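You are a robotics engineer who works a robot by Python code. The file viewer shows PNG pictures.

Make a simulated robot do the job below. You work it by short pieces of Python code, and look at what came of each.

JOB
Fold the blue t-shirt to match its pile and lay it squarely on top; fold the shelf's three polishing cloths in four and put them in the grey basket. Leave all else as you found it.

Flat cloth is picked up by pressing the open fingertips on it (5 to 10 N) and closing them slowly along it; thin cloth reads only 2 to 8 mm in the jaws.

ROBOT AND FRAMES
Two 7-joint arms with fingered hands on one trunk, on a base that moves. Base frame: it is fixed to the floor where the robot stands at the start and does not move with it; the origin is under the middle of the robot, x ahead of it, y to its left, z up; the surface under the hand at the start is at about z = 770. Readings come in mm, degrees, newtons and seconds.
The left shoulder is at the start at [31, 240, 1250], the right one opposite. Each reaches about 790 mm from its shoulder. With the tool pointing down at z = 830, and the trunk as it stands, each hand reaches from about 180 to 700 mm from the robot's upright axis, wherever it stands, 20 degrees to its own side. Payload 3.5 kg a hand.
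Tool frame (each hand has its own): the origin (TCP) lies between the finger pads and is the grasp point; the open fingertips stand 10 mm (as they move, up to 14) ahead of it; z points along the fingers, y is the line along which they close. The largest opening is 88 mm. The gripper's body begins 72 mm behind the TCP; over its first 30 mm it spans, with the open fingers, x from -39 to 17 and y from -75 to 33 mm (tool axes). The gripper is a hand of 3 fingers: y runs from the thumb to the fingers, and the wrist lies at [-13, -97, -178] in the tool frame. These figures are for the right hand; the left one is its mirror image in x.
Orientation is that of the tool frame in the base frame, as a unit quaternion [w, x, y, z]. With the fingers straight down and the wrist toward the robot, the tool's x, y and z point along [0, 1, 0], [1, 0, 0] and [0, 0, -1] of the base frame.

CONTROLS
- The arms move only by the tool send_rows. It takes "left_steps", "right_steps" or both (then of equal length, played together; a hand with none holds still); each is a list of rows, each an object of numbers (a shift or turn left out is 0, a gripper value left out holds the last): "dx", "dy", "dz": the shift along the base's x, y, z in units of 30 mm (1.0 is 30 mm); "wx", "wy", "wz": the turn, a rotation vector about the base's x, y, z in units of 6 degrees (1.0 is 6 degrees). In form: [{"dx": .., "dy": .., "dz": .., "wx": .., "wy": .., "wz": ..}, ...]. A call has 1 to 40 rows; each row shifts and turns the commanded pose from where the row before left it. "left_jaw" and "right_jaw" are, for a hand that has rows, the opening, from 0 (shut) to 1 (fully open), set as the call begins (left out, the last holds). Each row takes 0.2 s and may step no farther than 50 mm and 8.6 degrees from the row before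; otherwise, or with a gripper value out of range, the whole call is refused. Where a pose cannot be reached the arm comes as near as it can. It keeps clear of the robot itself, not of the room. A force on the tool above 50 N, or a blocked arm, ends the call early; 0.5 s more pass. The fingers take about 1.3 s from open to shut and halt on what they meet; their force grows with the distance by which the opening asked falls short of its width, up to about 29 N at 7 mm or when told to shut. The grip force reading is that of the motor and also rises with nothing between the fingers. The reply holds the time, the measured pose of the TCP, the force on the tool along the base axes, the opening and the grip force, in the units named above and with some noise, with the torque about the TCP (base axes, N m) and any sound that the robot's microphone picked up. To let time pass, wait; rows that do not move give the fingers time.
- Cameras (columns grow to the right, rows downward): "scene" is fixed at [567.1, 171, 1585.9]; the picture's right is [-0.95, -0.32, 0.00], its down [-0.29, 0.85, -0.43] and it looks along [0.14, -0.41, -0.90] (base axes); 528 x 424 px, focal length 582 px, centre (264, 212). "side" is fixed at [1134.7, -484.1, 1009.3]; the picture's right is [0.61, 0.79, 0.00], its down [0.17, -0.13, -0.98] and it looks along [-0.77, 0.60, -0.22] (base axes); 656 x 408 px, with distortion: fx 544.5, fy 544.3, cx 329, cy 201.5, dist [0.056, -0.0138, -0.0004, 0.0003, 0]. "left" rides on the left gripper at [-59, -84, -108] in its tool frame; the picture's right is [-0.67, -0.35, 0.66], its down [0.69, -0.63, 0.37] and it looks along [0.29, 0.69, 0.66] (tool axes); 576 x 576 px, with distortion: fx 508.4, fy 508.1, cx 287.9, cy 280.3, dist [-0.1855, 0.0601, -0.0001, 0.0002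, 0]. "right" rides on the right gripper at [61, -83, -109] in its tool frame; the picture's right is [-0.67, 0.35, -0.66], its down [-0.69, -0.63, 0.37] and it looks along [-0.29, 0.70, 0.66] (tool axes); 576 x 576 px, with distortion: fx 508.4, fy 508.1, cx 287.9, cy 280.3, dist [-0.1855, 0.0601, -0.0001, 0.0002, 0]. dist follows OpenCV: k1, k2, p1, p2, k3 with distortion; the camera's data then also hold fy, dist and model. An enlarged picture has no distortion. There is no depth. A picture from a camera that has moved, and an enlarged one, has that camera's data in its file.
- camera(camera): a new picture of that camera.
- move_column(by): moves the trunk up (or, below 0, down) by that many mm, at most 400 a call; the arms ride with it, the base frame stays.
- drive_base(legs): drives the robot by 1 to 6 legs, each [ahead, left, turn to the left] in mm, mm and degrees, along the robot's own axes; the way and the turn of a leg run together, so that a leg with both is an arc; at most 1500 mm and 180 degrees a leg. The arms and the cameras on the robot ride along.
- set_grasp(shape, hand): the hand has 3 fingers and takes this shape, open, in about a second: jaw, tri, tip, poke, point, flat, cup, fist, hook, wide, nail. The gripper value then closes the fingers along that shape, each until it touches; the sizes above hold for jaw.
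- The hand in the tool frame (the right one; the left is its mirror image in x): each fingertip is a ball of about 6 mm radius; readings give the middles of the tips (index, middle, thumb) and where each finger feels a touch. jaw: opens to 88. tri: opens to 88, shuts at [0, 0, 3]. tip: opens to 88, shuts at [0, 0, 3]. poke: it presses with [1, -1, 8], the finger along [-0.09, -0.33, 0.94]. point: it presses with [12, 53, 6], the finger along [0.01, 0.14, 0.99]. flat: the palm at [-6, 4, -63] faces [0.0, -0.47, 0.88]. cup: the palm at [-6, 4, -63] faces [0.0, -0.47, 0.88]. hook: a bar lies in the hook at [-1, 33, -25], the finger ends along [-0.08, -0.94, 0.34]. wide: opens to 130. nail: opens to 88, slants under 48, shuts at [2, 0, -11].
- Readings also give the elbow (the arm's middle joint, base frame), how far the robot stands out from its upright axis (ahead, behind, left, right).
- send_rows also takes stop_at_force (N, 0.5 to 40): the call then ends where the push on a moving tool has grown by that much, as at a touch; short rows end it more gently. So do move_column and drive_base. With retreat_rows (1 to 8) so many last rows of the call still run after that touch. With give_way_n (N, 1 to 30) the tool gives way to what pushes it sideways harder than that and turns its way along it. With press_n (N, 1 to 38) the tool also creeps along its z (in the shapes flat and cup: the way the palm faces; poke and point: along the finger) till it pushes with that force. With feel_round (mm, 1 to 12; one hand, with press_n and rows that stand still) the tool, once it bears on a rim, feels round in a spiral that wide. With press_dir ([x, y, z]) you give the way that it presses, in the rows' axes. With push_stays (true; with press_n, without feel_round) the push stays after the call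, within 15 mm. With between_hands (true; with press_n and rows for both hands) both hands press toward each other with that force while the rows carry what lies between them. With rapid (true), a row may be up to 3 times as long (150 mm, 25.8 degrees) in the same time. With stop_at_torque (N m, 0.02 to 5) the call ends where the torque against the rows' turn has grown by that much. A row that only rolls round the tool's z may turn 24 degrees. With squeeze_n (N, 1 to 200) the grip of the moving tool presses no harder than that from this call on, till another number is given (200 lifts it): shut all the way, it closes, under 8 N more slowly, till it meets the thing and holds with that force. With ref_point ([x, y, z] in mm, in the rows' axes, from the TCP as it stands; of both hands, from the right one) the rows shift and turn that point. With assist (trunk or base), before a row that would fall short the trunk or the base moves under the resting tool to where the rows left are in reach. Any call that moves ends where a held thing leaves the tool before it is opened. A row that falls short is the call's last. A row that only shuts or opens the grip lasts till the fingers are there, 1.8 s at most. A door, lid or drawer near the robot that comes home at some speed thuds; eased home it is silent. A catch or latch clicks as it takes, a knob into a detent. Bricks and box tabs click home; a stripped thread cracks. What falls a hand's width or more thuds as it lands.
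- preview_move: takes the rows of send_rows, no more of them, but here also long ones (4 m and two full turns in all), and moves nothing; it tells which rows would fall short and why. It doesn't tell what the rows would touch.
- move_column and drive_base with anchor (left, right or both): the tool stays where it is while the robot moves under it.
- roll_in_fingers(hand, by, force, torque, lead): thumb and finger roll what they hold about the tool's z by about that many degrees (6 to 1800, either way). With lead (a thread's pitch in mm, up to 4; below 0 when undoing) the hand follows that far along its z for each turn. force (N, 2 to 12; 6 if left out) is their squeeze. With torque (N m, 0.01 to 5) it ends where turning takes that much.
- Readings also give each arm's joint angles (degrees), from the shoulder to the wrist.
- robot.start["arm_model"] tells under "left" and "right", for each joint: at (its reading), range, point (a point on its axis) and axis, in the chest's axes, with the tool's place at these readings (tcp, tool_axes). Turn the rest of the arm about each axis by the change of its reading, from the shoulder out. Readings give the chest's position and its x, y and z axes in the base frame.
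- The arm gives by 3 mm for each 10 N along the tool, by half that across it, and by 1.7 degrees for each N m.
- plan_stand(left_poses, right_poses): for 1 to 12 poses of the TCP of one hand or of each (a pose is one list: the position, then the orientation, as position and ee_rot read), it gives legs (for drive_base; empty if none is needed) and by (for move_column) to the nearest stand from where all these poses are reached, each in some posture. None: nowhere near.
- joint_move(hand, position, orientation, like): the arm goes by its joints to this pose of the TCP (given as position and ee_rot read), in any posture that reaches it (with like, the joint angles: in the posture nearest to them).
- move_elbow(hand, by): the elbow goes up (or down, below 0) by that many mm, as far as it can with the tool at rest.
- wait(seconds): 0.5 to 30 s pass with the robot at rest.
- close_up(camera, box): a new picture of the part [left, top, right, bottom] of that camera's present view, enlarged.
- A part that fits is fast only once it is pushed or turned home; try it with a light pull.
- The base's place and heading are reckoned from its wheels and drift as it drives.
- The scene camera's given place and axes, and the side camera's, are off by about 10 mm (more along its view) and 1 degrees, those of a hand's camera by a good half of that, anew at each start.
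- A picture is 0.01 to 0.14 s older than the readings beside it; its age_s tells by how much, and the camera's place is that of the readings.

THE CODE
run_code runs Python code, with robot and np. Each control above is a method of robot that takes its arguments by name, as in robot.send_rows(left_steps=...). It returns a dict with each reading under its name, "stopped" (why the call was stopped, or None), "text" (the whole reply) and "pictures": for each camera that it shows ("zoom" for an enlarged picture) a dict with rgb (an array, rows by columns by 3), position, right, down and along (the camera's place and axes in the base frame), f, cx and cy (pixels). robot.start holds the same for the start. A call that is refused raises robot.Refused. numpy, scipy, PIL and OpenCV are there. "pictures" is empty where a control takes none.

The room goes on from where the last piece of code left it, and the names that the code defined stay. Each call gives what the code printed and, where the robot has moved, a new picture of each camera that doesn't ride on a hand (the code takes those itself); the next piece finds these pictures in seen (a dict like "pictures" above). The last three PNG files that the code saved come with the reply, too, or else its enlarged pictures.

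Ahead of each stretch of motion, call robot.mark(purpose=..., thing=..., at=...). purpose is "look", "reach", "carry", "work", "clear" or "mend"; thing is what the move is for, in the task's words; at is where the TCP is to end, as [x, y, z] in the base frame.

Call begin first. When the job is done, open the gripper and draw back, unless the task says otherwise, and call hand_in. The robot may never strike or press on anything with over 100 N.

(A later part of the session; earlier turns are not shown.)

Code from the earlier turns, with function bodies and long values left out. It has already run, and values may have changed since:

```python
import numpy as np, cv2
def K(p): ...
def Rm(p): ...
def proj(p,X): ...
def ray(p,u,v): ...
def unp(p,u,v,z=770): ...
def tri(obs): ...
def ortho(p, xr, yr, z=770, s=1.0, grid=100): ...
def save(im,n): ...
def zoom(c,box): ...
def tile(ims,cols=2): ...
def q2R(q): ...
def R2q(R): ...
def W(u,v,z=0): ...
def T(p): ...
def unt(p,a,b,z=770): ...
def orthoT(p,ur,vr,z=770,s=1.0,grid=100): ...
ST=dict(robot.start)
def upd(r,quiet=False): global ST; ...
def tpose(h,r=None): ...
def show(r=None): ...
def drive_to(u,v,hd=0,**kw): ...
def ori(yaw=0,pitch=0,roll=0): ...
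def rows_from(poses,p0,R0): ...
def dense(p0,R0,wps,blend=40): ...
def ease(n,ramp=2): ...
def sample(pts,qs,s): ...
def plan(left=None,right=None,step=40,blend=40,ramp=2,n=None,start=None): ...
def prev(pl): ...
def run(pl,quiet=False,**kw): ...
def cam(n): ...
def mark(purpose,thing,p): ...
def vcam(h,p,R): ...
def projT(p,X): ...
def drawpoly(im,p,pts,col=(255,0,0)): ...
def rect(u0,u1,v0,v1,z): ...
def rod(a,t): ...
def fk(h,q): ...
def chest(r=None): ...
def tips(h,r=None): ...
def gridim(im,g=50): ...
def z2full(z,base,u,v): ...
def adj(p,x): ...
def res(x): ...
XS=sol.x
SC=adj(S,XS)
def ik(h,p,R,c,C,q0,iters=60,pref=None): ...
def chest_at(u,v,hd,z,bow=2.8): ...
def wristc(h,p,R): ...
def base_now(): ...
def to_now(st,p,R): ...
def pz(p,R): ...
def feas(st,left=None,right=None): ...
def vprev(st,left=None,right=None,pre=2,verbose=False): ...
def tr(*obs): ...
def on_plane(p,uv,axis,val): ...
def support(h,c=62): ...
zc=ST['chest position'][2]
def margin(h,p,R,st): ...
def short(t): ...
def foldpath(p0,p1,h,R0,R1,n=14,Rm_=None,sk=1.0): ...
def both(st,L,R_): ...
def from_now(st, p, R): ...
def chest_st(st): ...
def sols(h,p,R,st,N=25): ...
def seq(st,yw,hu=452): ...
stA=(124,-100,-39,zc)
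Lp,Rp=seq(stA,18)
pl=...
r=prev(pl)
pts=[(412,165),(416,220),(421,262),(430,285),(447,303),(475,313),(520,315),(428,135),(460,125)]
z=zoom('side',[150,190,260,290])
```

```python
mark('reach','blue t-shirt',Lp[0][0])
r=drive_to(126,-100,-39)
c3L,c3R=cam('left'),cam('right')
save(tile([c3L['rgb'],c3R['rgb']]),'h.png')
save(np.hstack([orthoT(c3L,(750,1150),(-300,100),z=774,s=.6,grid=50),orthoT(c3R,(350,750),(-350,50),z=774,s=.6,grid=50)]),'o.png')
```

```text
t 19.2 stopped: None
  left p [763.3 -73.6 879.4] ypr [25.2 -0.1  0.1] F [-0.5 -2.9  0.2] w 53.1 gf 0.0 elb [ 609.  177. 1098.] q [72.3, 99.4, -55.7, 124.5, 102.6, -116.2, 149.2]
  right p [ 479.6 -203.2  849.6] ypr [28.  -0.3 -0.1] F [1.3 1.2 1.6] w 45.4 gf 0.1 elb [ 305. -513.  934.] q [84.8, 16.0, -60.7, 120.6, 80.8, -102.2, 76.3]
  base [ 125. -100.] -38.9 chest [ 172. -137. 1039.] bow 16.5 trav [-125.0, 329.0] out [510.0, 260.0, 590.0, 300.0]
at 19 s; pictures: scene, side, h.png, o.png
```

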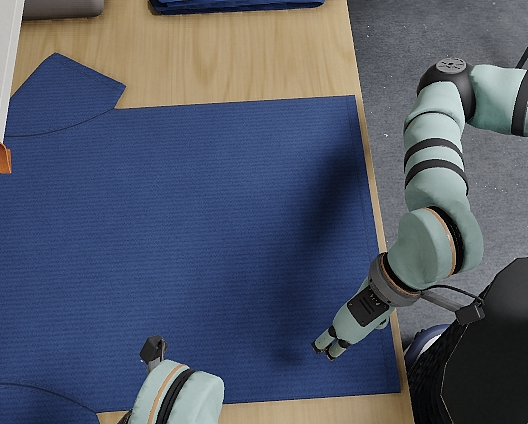

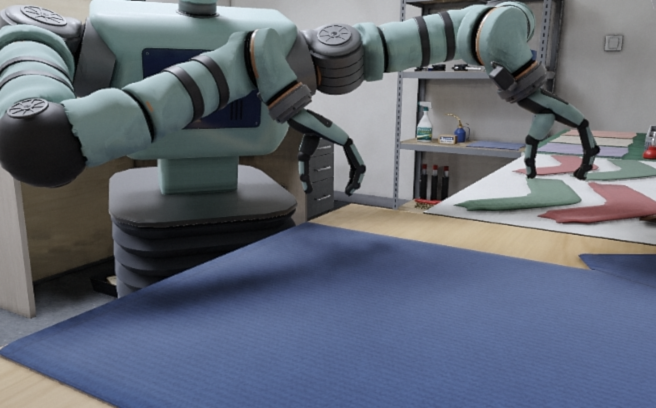

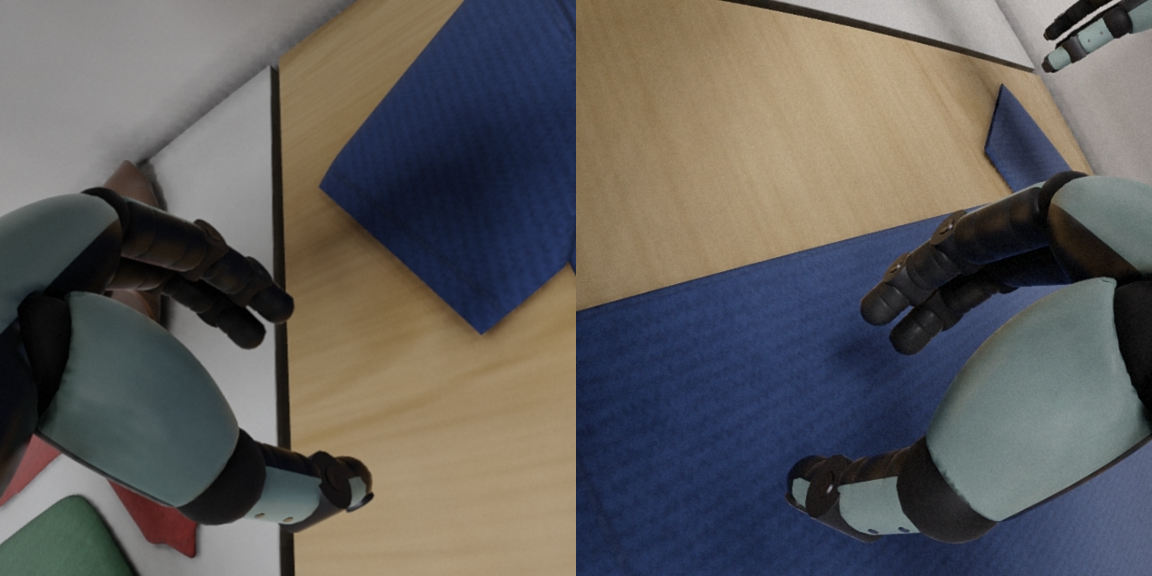

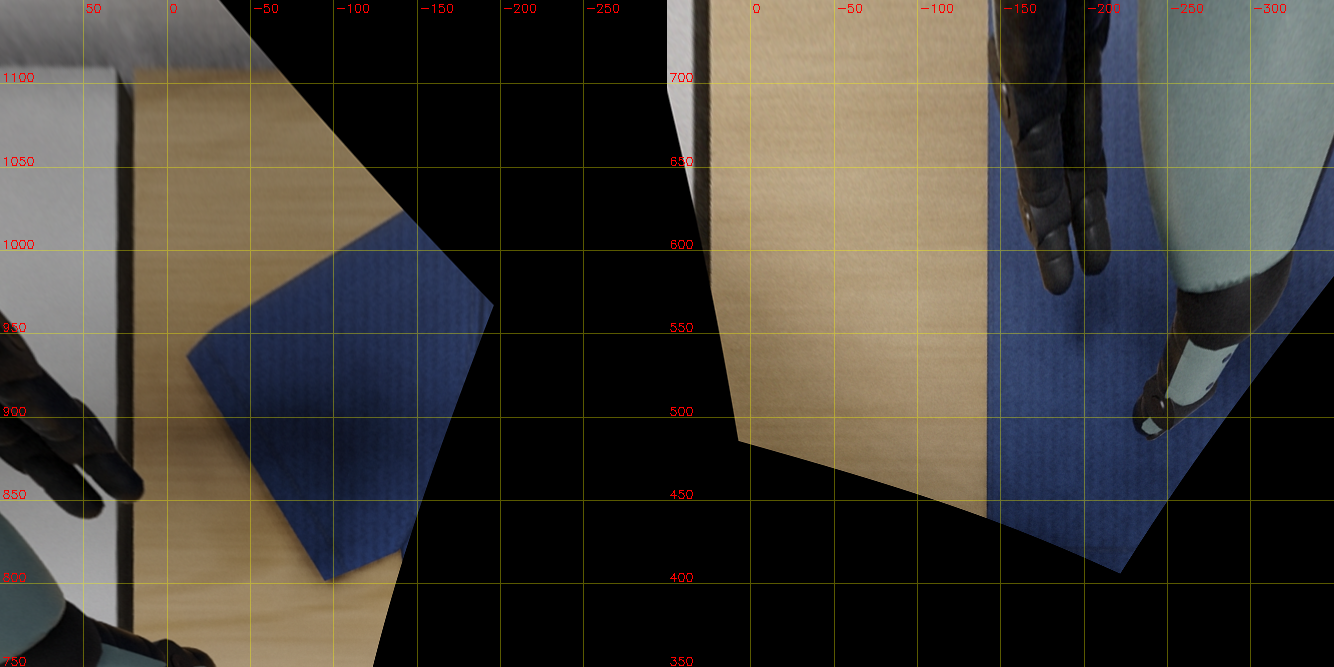

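```python
gL=np.array([908,-50,781.]); gR=np.array([446,-162,781.])
pl=plan(left=[([825,-62,818],ori(28)),([903,-51,806],ori(30)),([908,-50,789],ori(30))],right=[([452,-167,812],ori(17)),([446,-162,789],ori(16))],step=28,blend=20)
r=prev(pl)
def still(n): return [dict() for _ in range(n)]
if 'every row' in r['text']:
    mark('reach','blue t-shirt (left sleeve and hem)',gL)
    run(pl)
    r=upd(robot.send_rows(left_steps=still(6),right_steps=still(6),press_n=7))
    print(tips('left').round(1),tips('right').round(1))
    c4L,c4R=cam('left'),cam('right')
    save(tile([c4L['rgb'],c4R['rgb']]),'h.png')
```

```text
9 rows: every row is in reach
left fingertips at the last pose, as now bent (base frame): [[882.0, 320.0, 784.0], [872.0, 330.0, 785.0], [840.0, 273.0, 785.0]]
right fingertips at the last pose, as now bent (base frame): [[494.0, 42.0, 786.0], [502.0, 31.0, 786.0], [451.0, 2.0, 787.0]]
t 21.3 stopped: None
  left p [908.3 -48.4 787.8] ypr [29.8  0.3  0. ] F [ 0.8 -3.4 -1.5] w 53.1 gf 0.0 elb [ 639.  136. 1029.] q [64.3, 83.8, -56.8, 86.6, 81.4, -94.1, 123.3]
  right p [ 446.6 -161.   789.1] ypr [16.2  0.2 -0.2] F [0.8 2.8 1. ] w 45.4 gf 0.1 elb [ 312. -476.  905.] q [81.9, 8.4, -74.4, 122.6, 69.2, -111.2, 101.8]
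  base [ 125. -100.] -38.9 chest [ 173. -136. 1039.] bow 16.5 trav [-125.0, 329.0] out [610.0, 260.0, 590.0, 300.0]
  >> left joints allow a turn about the tool's z of: [130.0, -50.0] | right joints allow a turn about the tool's z of: [40.0, -160.0]
t 23.0 stopped: None
  left p [908.4 -48.2 780.8] ypr [29.9  0.1 -0.1] F [ 1.6 -5.1  6.9] w 37.1 gf 2.0 elb [ 639.  134. 1025.] q [63.6, 83.1, -57.0, 86.0, 80.2, -92.9, 123.2]
  right p [ 446.3 -160.6  781.3] ypr [16.2  0.  -0.3] F [-1.2  2.9  8.3] w 45.5 gf 0.1 elb [ 309. -475.  900.] q [80.9, 8.4, -75.3, 121.9, 67.4, -110.0, 100.8]
  base [ 125. -100.] -38.9 chest [ 171. -136. 1039.] bow 16.5 trav [-125.0, 329.0] out [610.0, 260.0, 590.0, 310.0]
  >> left joints allow a turn about the tool's z of: [130.0, -50.0] | right joints allow a turn about the tool's z of: [40.0, -160.0]
[[930.5 -41.9 778.4]
 [924.3 -29.1 777.7]
 [889.3 -60.7 778.3]] [[ 472.8 -148.3  778.6]
 [ 476.9 -161.4  778.1]
 [ 418.1 -169.5  779.4]]
at 23 s; pictures: scene, side, h.png
```

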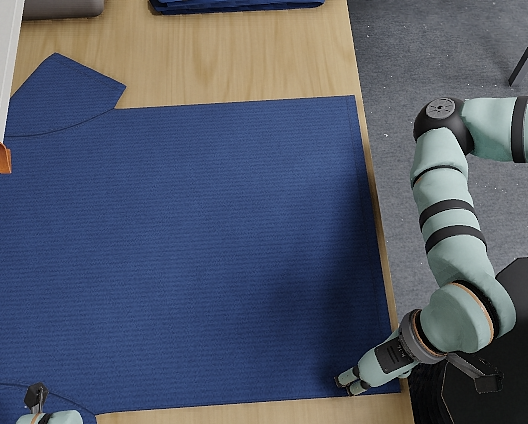

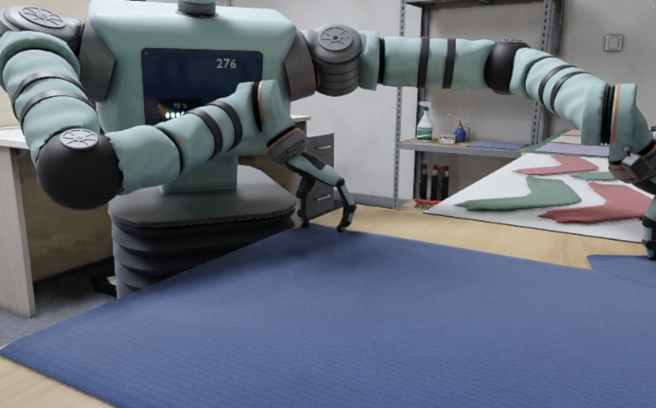

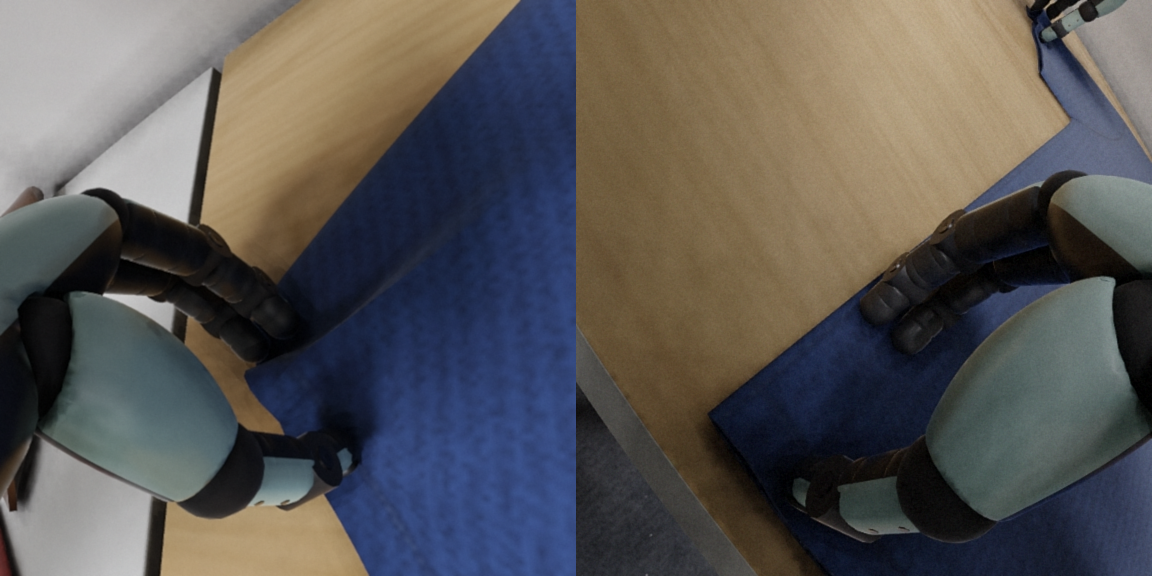

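```python
mark('work','blue t-shirt (pinch left side)',gL)
r=upd(robot.send_rows(left_steps=still(8),right_steps=still(8),left_jaw=0,right_jaw=0,press_n=6,squeeze_n=7.5))
print(tips('left').round(1),tips('right').round(1))
c4L,c4R=cam('left'),cam('right')
save(tile([c4L['rgb'],c4R['rgb']]),'h.png')
```

```text
t 25.2 stopped: None
  left p [908.1 -48.5 779.7] ypr [29.8  0.1 -0.1] F [ 0.4 -4.7  4.9] w 12.0 gf 7.4 elb [ 639.  134. 1024.] q [63.5, 83.0, -57.0, 85.9, 80.0, -92.7, 123.3]
  right p [ 446.  -160.5  782.4] ypr [16.4  0.2 -0.2] F [-1.6  3.8  8.3] w 0.0 gf 0.2 elb [ 310. -476.  901.] q [81.0, 8.3, -75.2, 121.9, 67.6, -110.1, 100.9]
  base [ 125. -100.] -38.9 chest [ 171. -136. 1039.] bow 16.5 trav [-125.0, 329.0] out [610.0, 260.0, 580.0, 310.0]
  >> left joints allow a turn about the tool's z of: [130.0, -50.0] | right joints allow a turn about the tool's z of: [40.0, -160.0]
[[917.6 -47.9 777.1]
 [911.5 -36.4 777.9]
 [902.7 -53.3 779.4]] [[ 446.3 -154.6  779.5]
 [ 452.8 -168.8  778.2]
 [ 435.1 -163.8  779.6]]
at 25 s; pictures: scene, side, h.png
```

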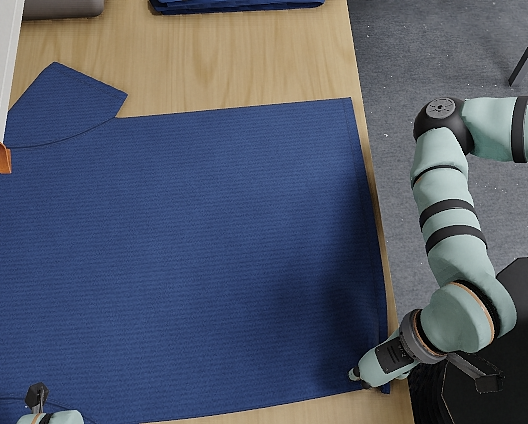

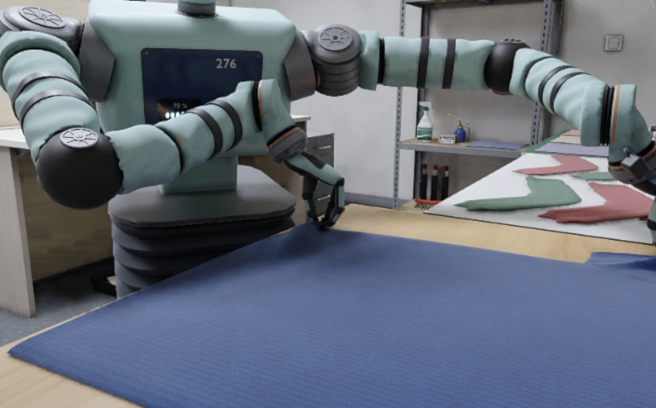

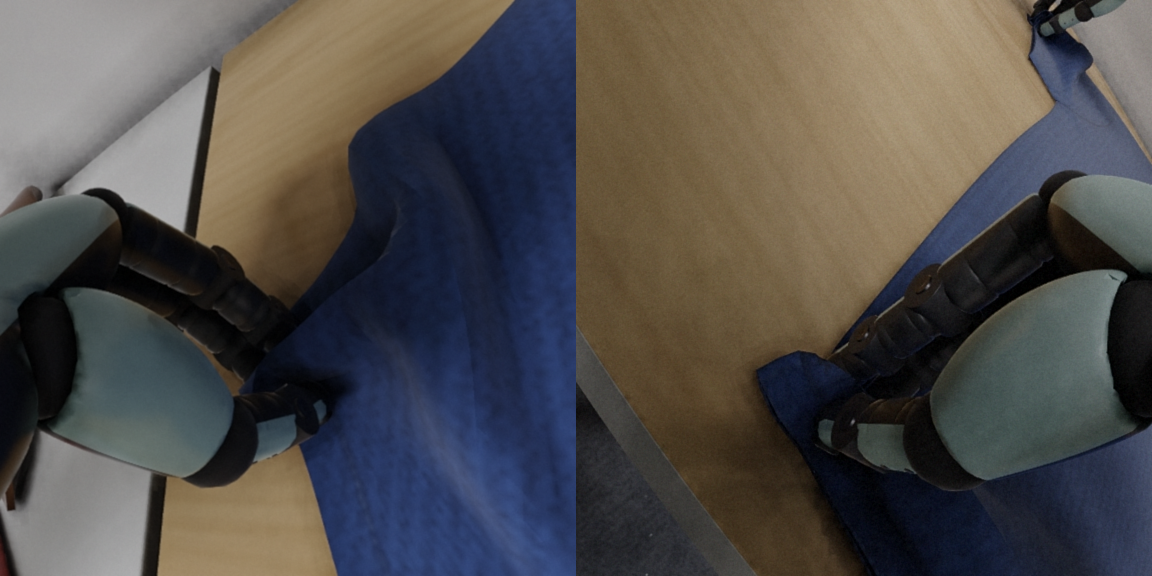

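```python
def scn(box=None):
    p=cam('scene') if box is None else zoom('scene',box); return adj(p,XS)
def bright(im,g=.7): return np.clip((im/255.)**g*255,0,255).astype(np.uint8)
a=zoom('right',[160,310,360,510]); b=zoom('left',[200,280,400,480]); c=zoom('side',[280,180,380,245]); d=zoom('scene',[320,340,420,420])
save(tile([bright(x['rgb']) for x in (a,b,c,d)]),'z.png')
s=scn(); save(orthoT(s,(350,1100),(-900,-50),z=774,s=.9,grid=50),'o.png')
for uv in [(349,97),(118,117),(128,94),(54,62)]: print(unt(s,*uv,774).round(0))
print(ST['text'])
```

```text
[ 415. -643.  774.]
[ 816. -626.  774.]
[ 801. -674.  774.]
[ 938. -754.  774.]
time: 25.2
left_position: [859.1, 298.2, 779.7]
left_ee_rot: [0.001, 0.326, 0.946, -0.001]
left_wrist_force: [2.1, -4.2, 4.9]
left_mean force: [1.87, -4.0, 4.73]
left_torque: [0.53, -0.02, 0.29]
left_grip_width: 12.0
left_finger_force: 7.4
left_shape: jaw
left_fingertips: [[-4.2, 8.6, 2.6], [8.8, 9.0, 1.8], [-1.5, -7.1, 0.3]]
left_joint angles: [63.5, 83.0, -57.0, 85.9, 80.0, -92.7, 123.3]
left_elbow: [541.0, 366.0, 1024.0]
right_position: [473.6, 19.9, 782.4]
right_ee_rot: [0.001, 0.434, 0.901, -0.002]
right_wrist_force: [-2.9, 2.9, 8.3]
right_mean force: [-2.66, 3.32, 6.88]
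right_torque: [-0.37, -0.22, -0.56]
right_grip_width: 0.0
right_finger_force: 0.2
right_shape: jaw
right_fingertips: [[5.6, 2.0, 2.9], [-9.8, 4.2, 4.2], [-0.1, -11.4, 2.8]]
right_joint angles: [81.0, 8.3, -75.2, 121.9, 67.6, -110.1, 100.9]
right_elbow: [467.0, -323.0, 901.0]
left joints allow a turn about the tool's z of: [130.0, -50.0]
right joints allow a turn about the tool's z of: [40.0, -160.0]
trunk travel left (down, up): [-125.0, 329.0]
robot x, y, heading: [153.7, -45.8, -16.7]
stands out: [610.0, 260.0, 580.0, 310.0]
chest position: [209.4, -61.1, 1039.0]
chest axes: [[0.9187, -0.2752, -0.2833], [0.2867, 0.958, -0.0007], [0.2716, -0.0805, 0.959]]
at 26 s; pictures: z.png, o.png
```

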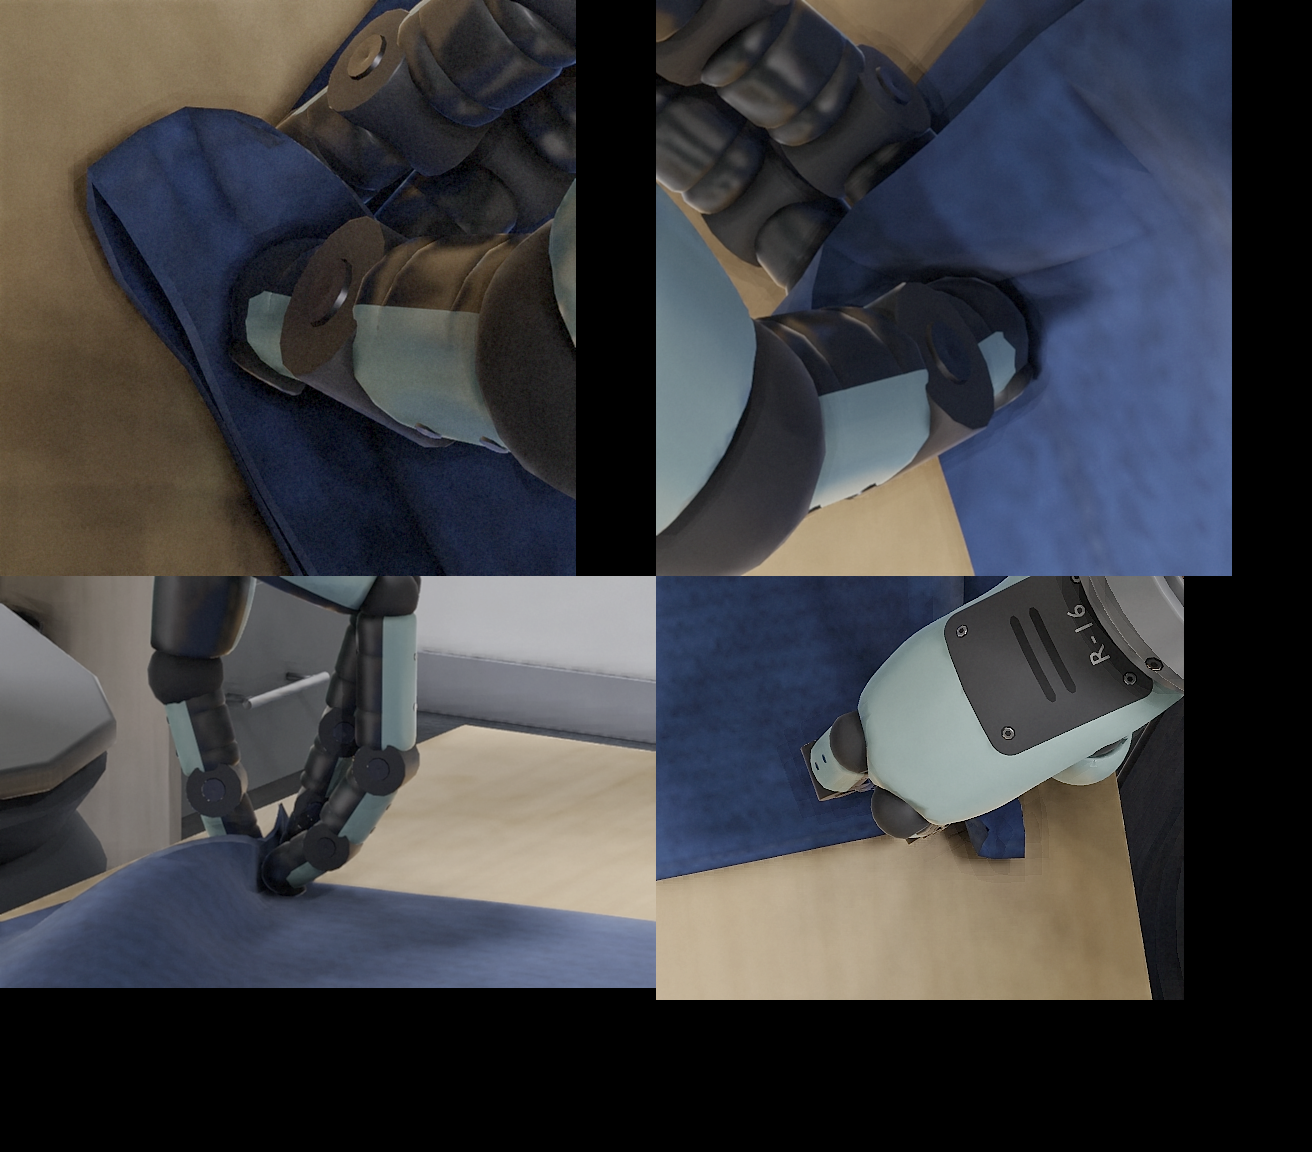

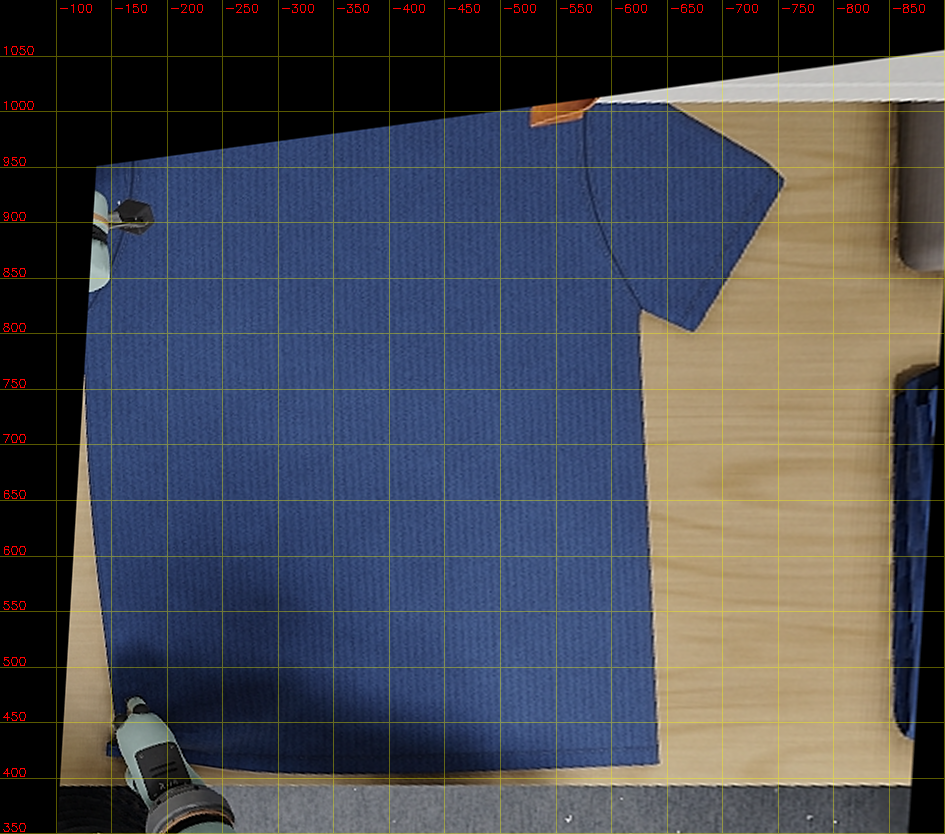

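```python
pL,RL=tpose('left'); pR,RR=tpose('right')
FL=foldpath(pL,[892,-427,794],135,RL,ori(-28,-30),Rm_=ori(9,-32),n=20)
FR=foldpath(pR,[456,-337,794],60,RR,ori(3,0,38),n=20)
def go(left=None,right=None,check=True,**kw):
    pl={}
    if left: pl['left_steps']=rows_from(left,*tpose('left'))
    if right: pl['right_steps']=rows_from(right,*tpose('right'))
    if check:
        t=robot.preview_move(**{k:v[:40] for k,v in pl.items()})['text']
        if 'every row' not in t: print('NOT RUN',t); return None
    return run(pl,**kw)
print(vprev(base_now(),left=FL,right=FR))
mark('work','blue t-shirt (fold left side in)',FL[-1][0])
r=go(FL[:4],FR[:4],left_jaw=0,right_jaw=0,squeeze_n=25)
def hands():
    global cL,cR
    cL,cR=cam('left'),cam('right'); save(bright(tile([cL['rgb'],cR['rgb']]),.8),'h.png')
hands()
```

```text
every row is in reach
t 27.0 stopped: None
  left p [905.9 -99.9 857.6] ypr [ 18.4 -18.4  -1.4] F [ 0.6 -3.6 -2.6] w 2.8 gf 25.2 elb [ 641.  131. 1039.] q [68.0, 84.3, -56.1, 100.6, 65.8, -102.0, 129.6]
  right p [ 447.6 -185.2  817.5] ypr [13.4 -0.8  7.4] F [ 0.3  1.2 -0.2] w 0.0 gf 25.0 elb [ 295. -509.  908.] q [80.2, 15.2, -67.6, 127.3, 72.3, -106.7, 100.7]
  base [ 125. -100.] -38.9 chest [ 172. -136. 1039.] bow 16.6 trav [-125.0, 329.0] out [630.0, 260.0, 570.0, 300.0]
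  >> left joints allow a turn about the tool's z of: [70.0, -30.0] | right joints allow a turn about the tool's z of: [40.0, -160.0]
at 27 s; pictures: scene, side, h.png
```

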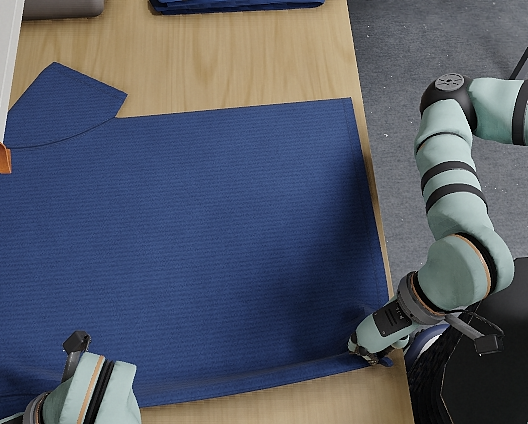

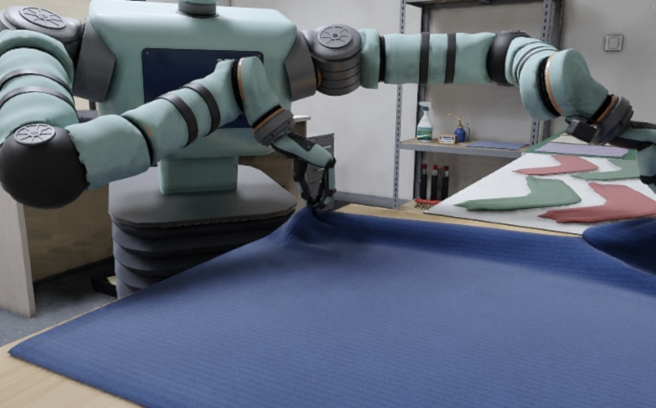

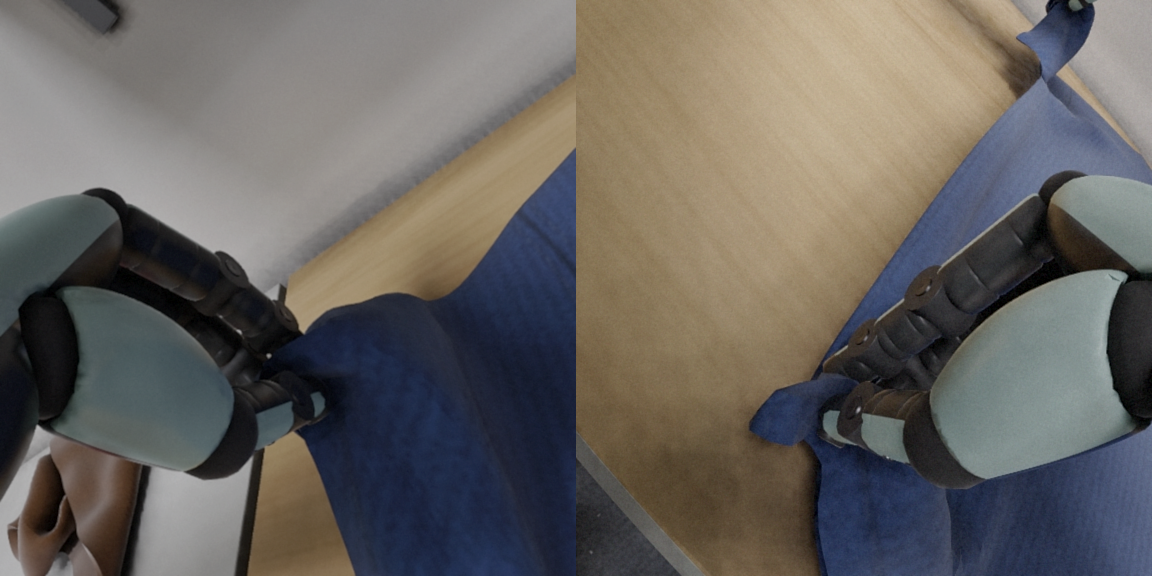

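```python
r=go(FL[4:],FR[4:])
hands()
s=scn(); save(orthoT(s,(350,1100),(-900,-50),z=778,s=.9,grid=50),'o.png')
```

```text
t 34.4 stopped: None
  left p [ 892.4 -427.1  793.5] ypr [-28.  -29.6   0.1] F [-1.1 -1.1 -0.5] w 2.2 gf 25.2 elb [648. -70. 969.] q [82.8, 44.3, -71.2, 64.0, 26.4, -54.6, 99.6]
  right p [ 456.4 -336.3  793.4] ypr [ 3.   0.1 37.8] F [0.1 4.  3.1] w 0.0 gf 24.9 elb [ 119. -583.  842.] q [50.6, 39.7, -41.3, 122.3, 84.4, -71.3, 61.5]
  base [ 125. -100.] -38.9 chest [ 172. -137. 1039.] bow 16.6 trav [-125.0, 329.0] out [820.0, 260.0, 420.0, 450.0]
  >> left joints allow a turn about the tool's z of: [80.0, -60.0] | right joints allow a turn about the tool's z of: [130.0, -110.0]
at 34 s; pictures: scene, side, h.png, o.png
```

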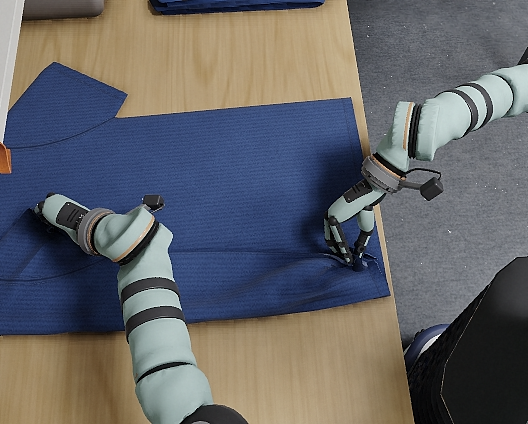

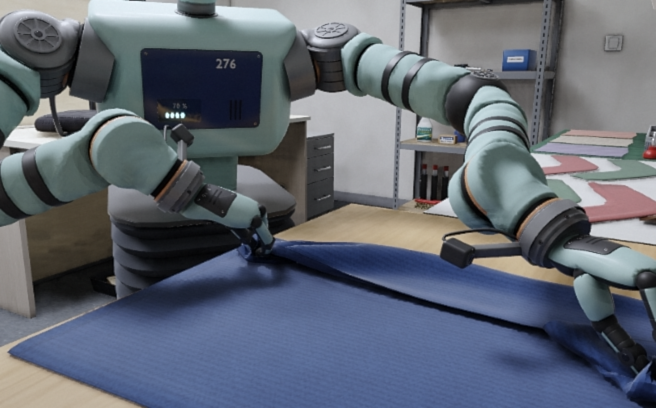

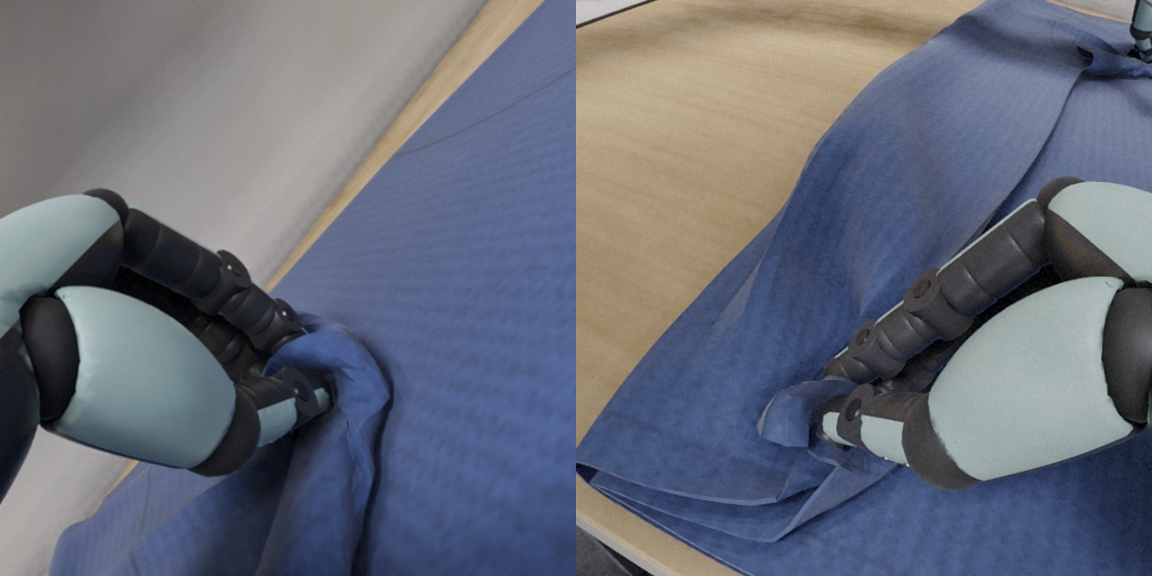

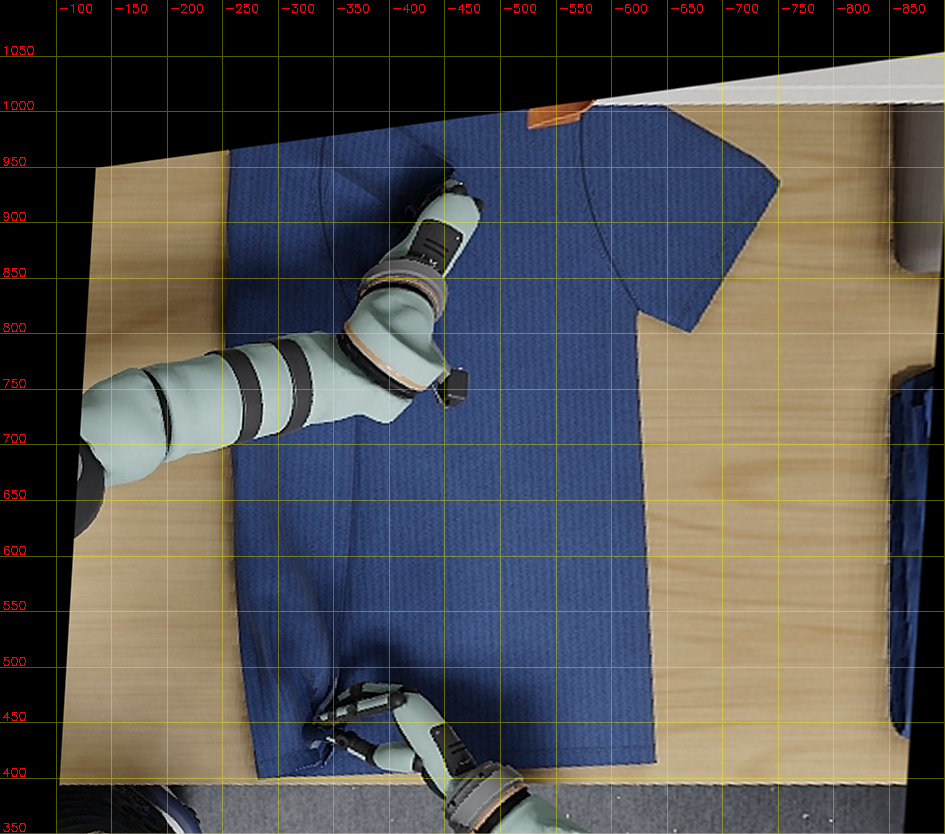

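```python
pl=plan(left=[([893,-400,845],ori(-22,-31)),([895,-340,880],ori(-14,-32)),([894,-372,838],ori(-22,-31,6)),([893,-386,796],ori(-28,-30,12))],
        right=[([456,-322,815],ori(3,0,40)),([455,-284,824],ori(3,0,42)),([455,-293,810],ori(3,0,46)),([455,-298,796],ori(3,0,50))],step=22,blend=10)
r=prev(pl)
if 'every row' in r['text']:
    mark('work','blue t-shirt (set the left fold)',[893,-386,796])
    run(pl); hands()
    s=scn(); save(orthoT(s,(350,1100),(-900,-50),z=778,s=.9,grid=50),'o.png')
```

```text
13 rows: every row is in reach
left fingertips at the last pose, as now bent (base frame): [[980.0, -26.0, 796.0], [976.0, -12.0, 797.0], [969.0, -22.0, 792.0]]
right fingertips at the last pose, as now bent (base frame): [[533.0, -99.0, 798.0], [537.0, -105.0, 787.0], [524.0, -106.0, 794.0]]
t 37.4 stopped: None
  left p [ 893.  -385.4  796.5] ypr [-28.  -30.4  11.9] F [-2.3 -1.3 -2.1] w 2.2 gf 25.1 elb [651. -54. 970.] q [81.4, 47.2, -71.3, 71.4, 28.3, -70.9, 100.9]
  right p [ 455.2 -298.3  795.8] ypr [ 2.8 -0.2 50.2] F [-2.5  2.9  2.1] w 0.0 gf 24.6 elb [ 113. -562.  818.] q [46.0, 35.6, -41.5, 120.8, 86.0, -63.7, 59.0]
  base [ 125. -100.] -38.9 chest [ 172. -137. 1039.] bow 16.5 trav [-125.0, 329.0] out [800.0, 260.0, 430.0, 440.0]
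  >> left joints allow a turn about the tool's z of: [50.0, -60.0] | right joints allow a turn about the tool's z of: [130.0, -110.0]
at 37 s; pictures: scene, side, h.png, o.png
```

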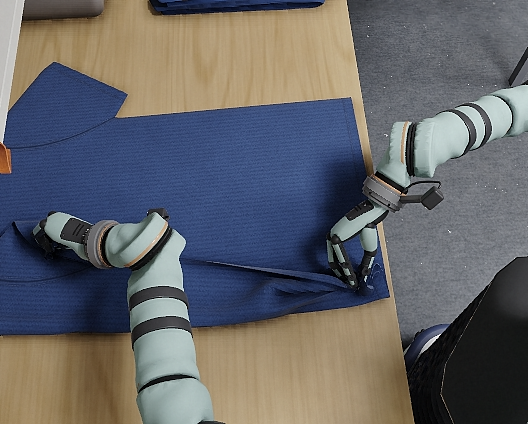

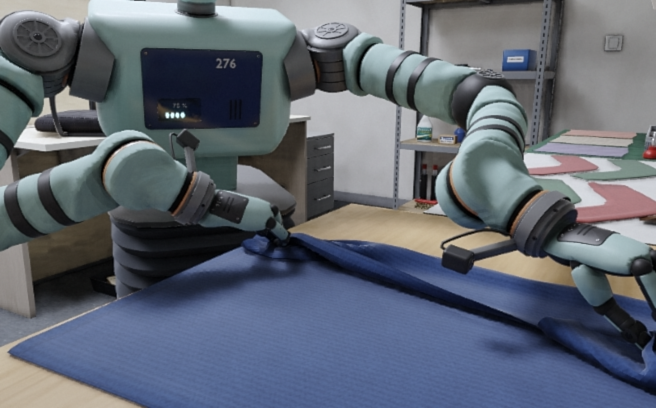

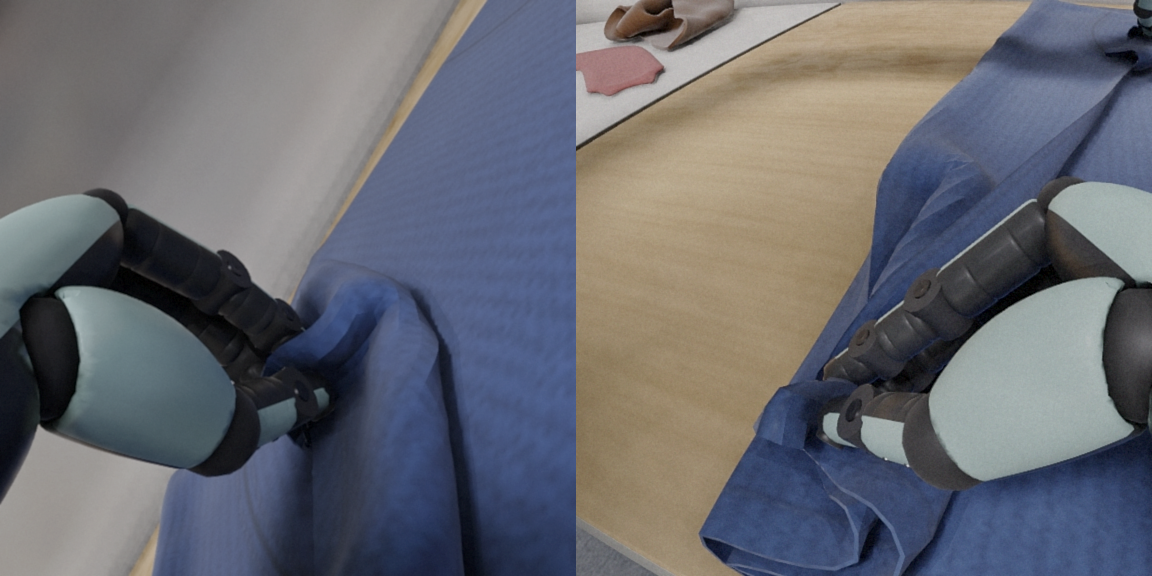

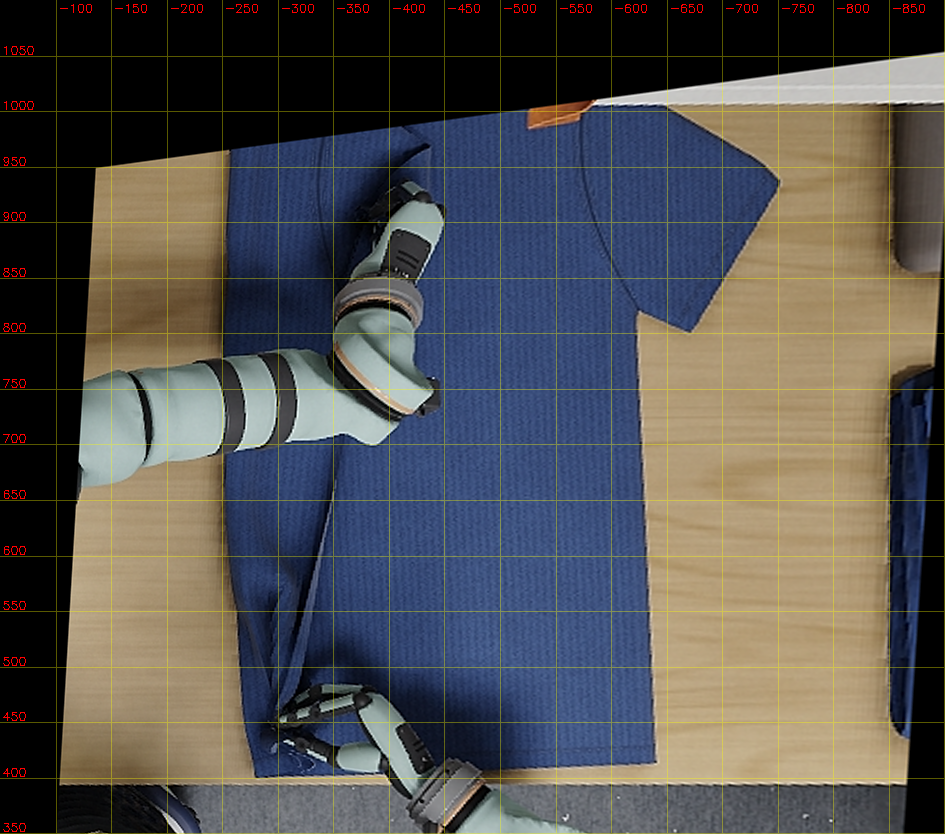

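```python
pl=plan(left=[([895,-310,870],ori(-12,-32,5)),([897,-225,905],ori(0,-32)),([898,-172,895],ori(5,-32))],
        right=[([453,-272,822],ori(5,0,40)),([451,-238,830],ori(8,0,25)),([450,-208,818],ori(10,0,15))],step=30,blend=20)
pl2=plan(left=[([897,-240,910],ori(-3,-32)),([895,-330,875],ori(-18,-30,8)),([893,-388,803],ori(-28,-22,20))],
        right=[([452,-245,832],ori(7,0,35)),([454,-285,828],ori(3,0,55)),([455,-312,808],ori(0,0,66))],step=28,blend=20,
        start={'left':(np.array([898,-172,895.]),ori(5,-32)),'right':(np.array([450,-208,818.]),ori(10,0,15))})
pa={k:pl[k]+pl2[k] for k in pl}
r=prev(pa)
if 'every row' in r['text']:
    mark('mend','blue t-shirt (set the left fold)',[893,-388,803])
    run(pa); hands()
    s=scn(); save(orthoT(s,(350,1100),(-900,-50),z=778,s=.9,grid=50),'o.png')
```

```text
24 rows: every row is in reach
left fingertips at the last pose, as now bent (base frame): [[981.0, -28.0, 801.0], [977.0, -14.0, 805.0], [969.0, -24.0, 799.0]]
right fingertips at the last pose, as now bent (base frame): [[538.0, -112.0, 812.0], [541.0, -116.0, 799.0], [529.0, -118.0, 807.0]]
t 42.5 stopped: None
  left p [ 893.4 -388.5  803. ] ypr [-27.8 -21.7  20. ] F [ 0.2 -0.7 -2.5] w 2.2 gf 24.6 elb [643. -89. 979.] q [85.8, 41.8, -70.2, 63.0, 40.7, -78.4, 89.0]
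  right p [ 455.1 -311.6  808.6] ypr [ 0.3  0.3 66.1] F [-2.6  5.4  3.8] w 0.0 gf 25.6 elb [  87. -550.  802.] q [39.5, 35.0, -35.9, 116.3, 100.1, -56.9, 48.7]
  base [ 125. -100.] -38.9 chest [ 172. -138. 1039.] bow 16.6 trav [-125.0, 329.0] out [810.0, 260.0, 400.0, 450.0]
  >> left joints allow a turn about the tool's z of: [80.0, -40.0] | right joints allow a turn about the tool's z of: [130.0, -90.0]
at 43 s; pictures: scene, side, h.png, o.png
```

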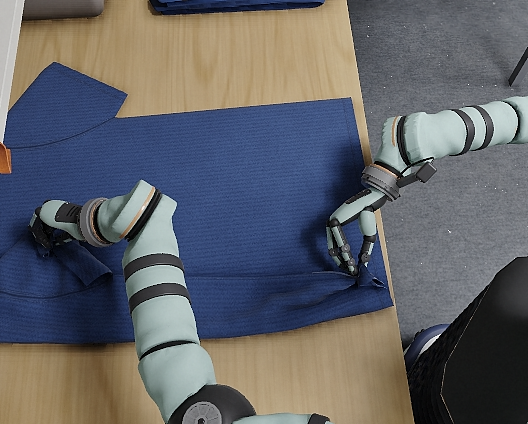

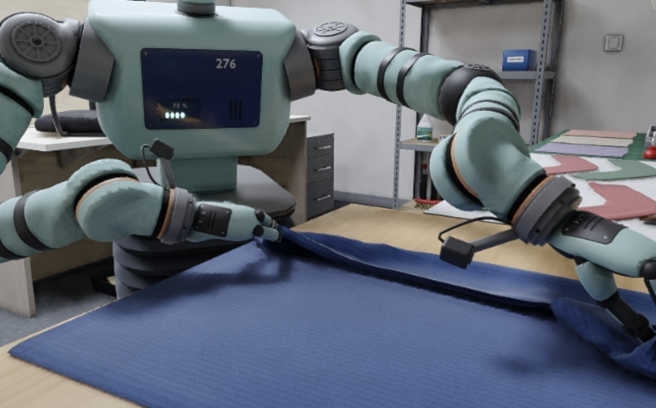

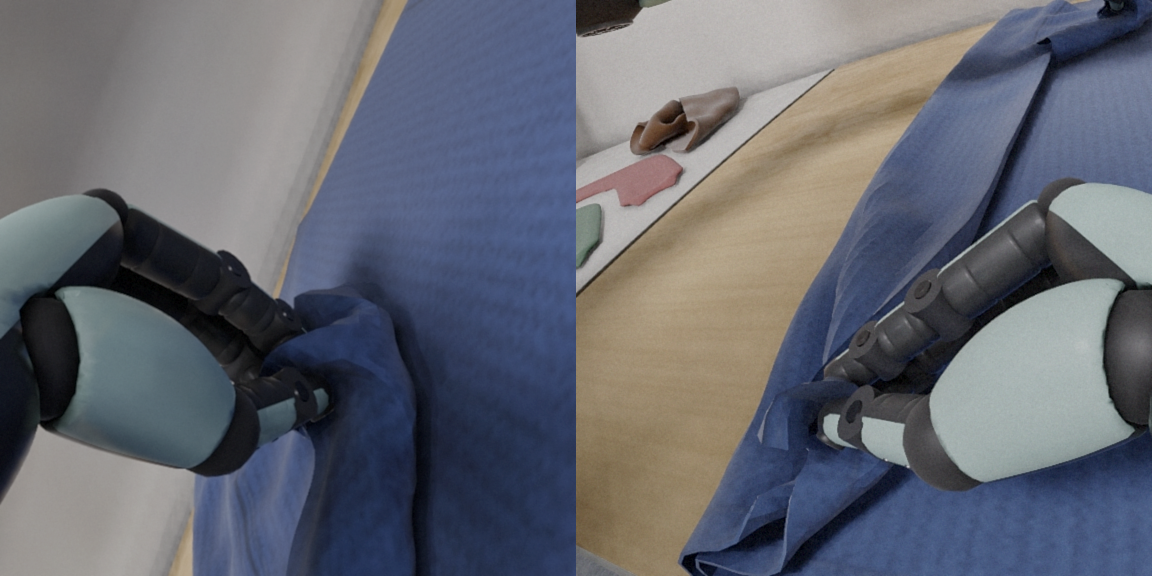

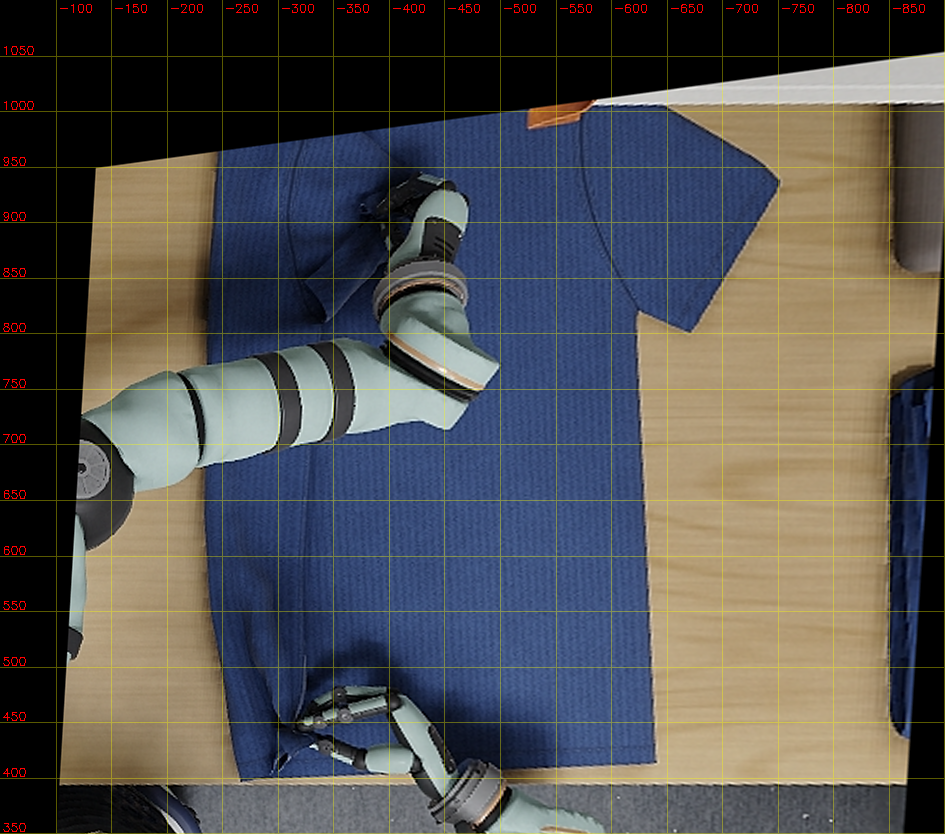

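```python
L_=[([893,-392,803],ori(-28,-22,20)),([892,-398,802],ori(-28,-22,19)),([891,-406,802],ori(-28,-23,17)),([889,-416,803],ori(-28,-24,14)),([884,-428,808],ori(-28,-26,10)),([872,-437,822],ori(-28,-27,6)),([850,-440,845],ori(-26,-27,3)),([825,-440,868],ori(-24,-25,0)),([810,-440,880],ori(-22,-23,0))]
R_=[([455,-315,808],ori(0,0,66)),([455,-320,807],ori(0,0,66)),([455,-328,806],ori(0,0,65)),([455,-338,805],ori(0,0,63)),([455,-352,806],ori(0,0,60)),([457,-370,814],ori(0,0,55)),([460,-388,832],ori(0,0,49)),([463,-402,852],ori(0,0,43)),([465,-410,866],ori(0,0,38))]
mark('clear','blue t-shirt',L_[-1][0])
r=go(L_,R_,left_jaw=0.5,right_jaw=0.5)
if r:
    hands(); s=scn(); save(orthoT(s,(350,1100),(-900,-50),z=778,s=.9,grid=50),'o.png')
```

```text
t 45.0 stopped: None
  left p [ 809.8 -440.8  879.7] ypr [-22.4 -23.4   0.2] F [-0.  -1.6 -0.7] w 43.5 gf 0.1 elb [651. -79. 997.] q [87.5, 44.8, -61.6, 82.2, 48.5, -89.4, 103.7]
  right p [ 464.9 -410.3  866.2] ypr [-0.3 -0.2 38. ] F [-1.3  2.7  2.8] w 44.0 gf 0.1 elb [ 111. -624.  903.] q [58.3, 50.4, -33.6, 119.4, 101.4, -72.5, 59.9]
  base [ 125. -100.] -38.9 chest [ 172. -138. 1039.] bow 16.6 trav [-125.0, 329.0] out [790.0, 260.0, 420.0, 490.0]
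  >> left joints allow a turn about the tool's z of: [120.0, -70.0] | right joints allow a turn about the tool's z of: [120.0, -90.0]
at 45 s; pictures: scene, side, h.png, o.png
```

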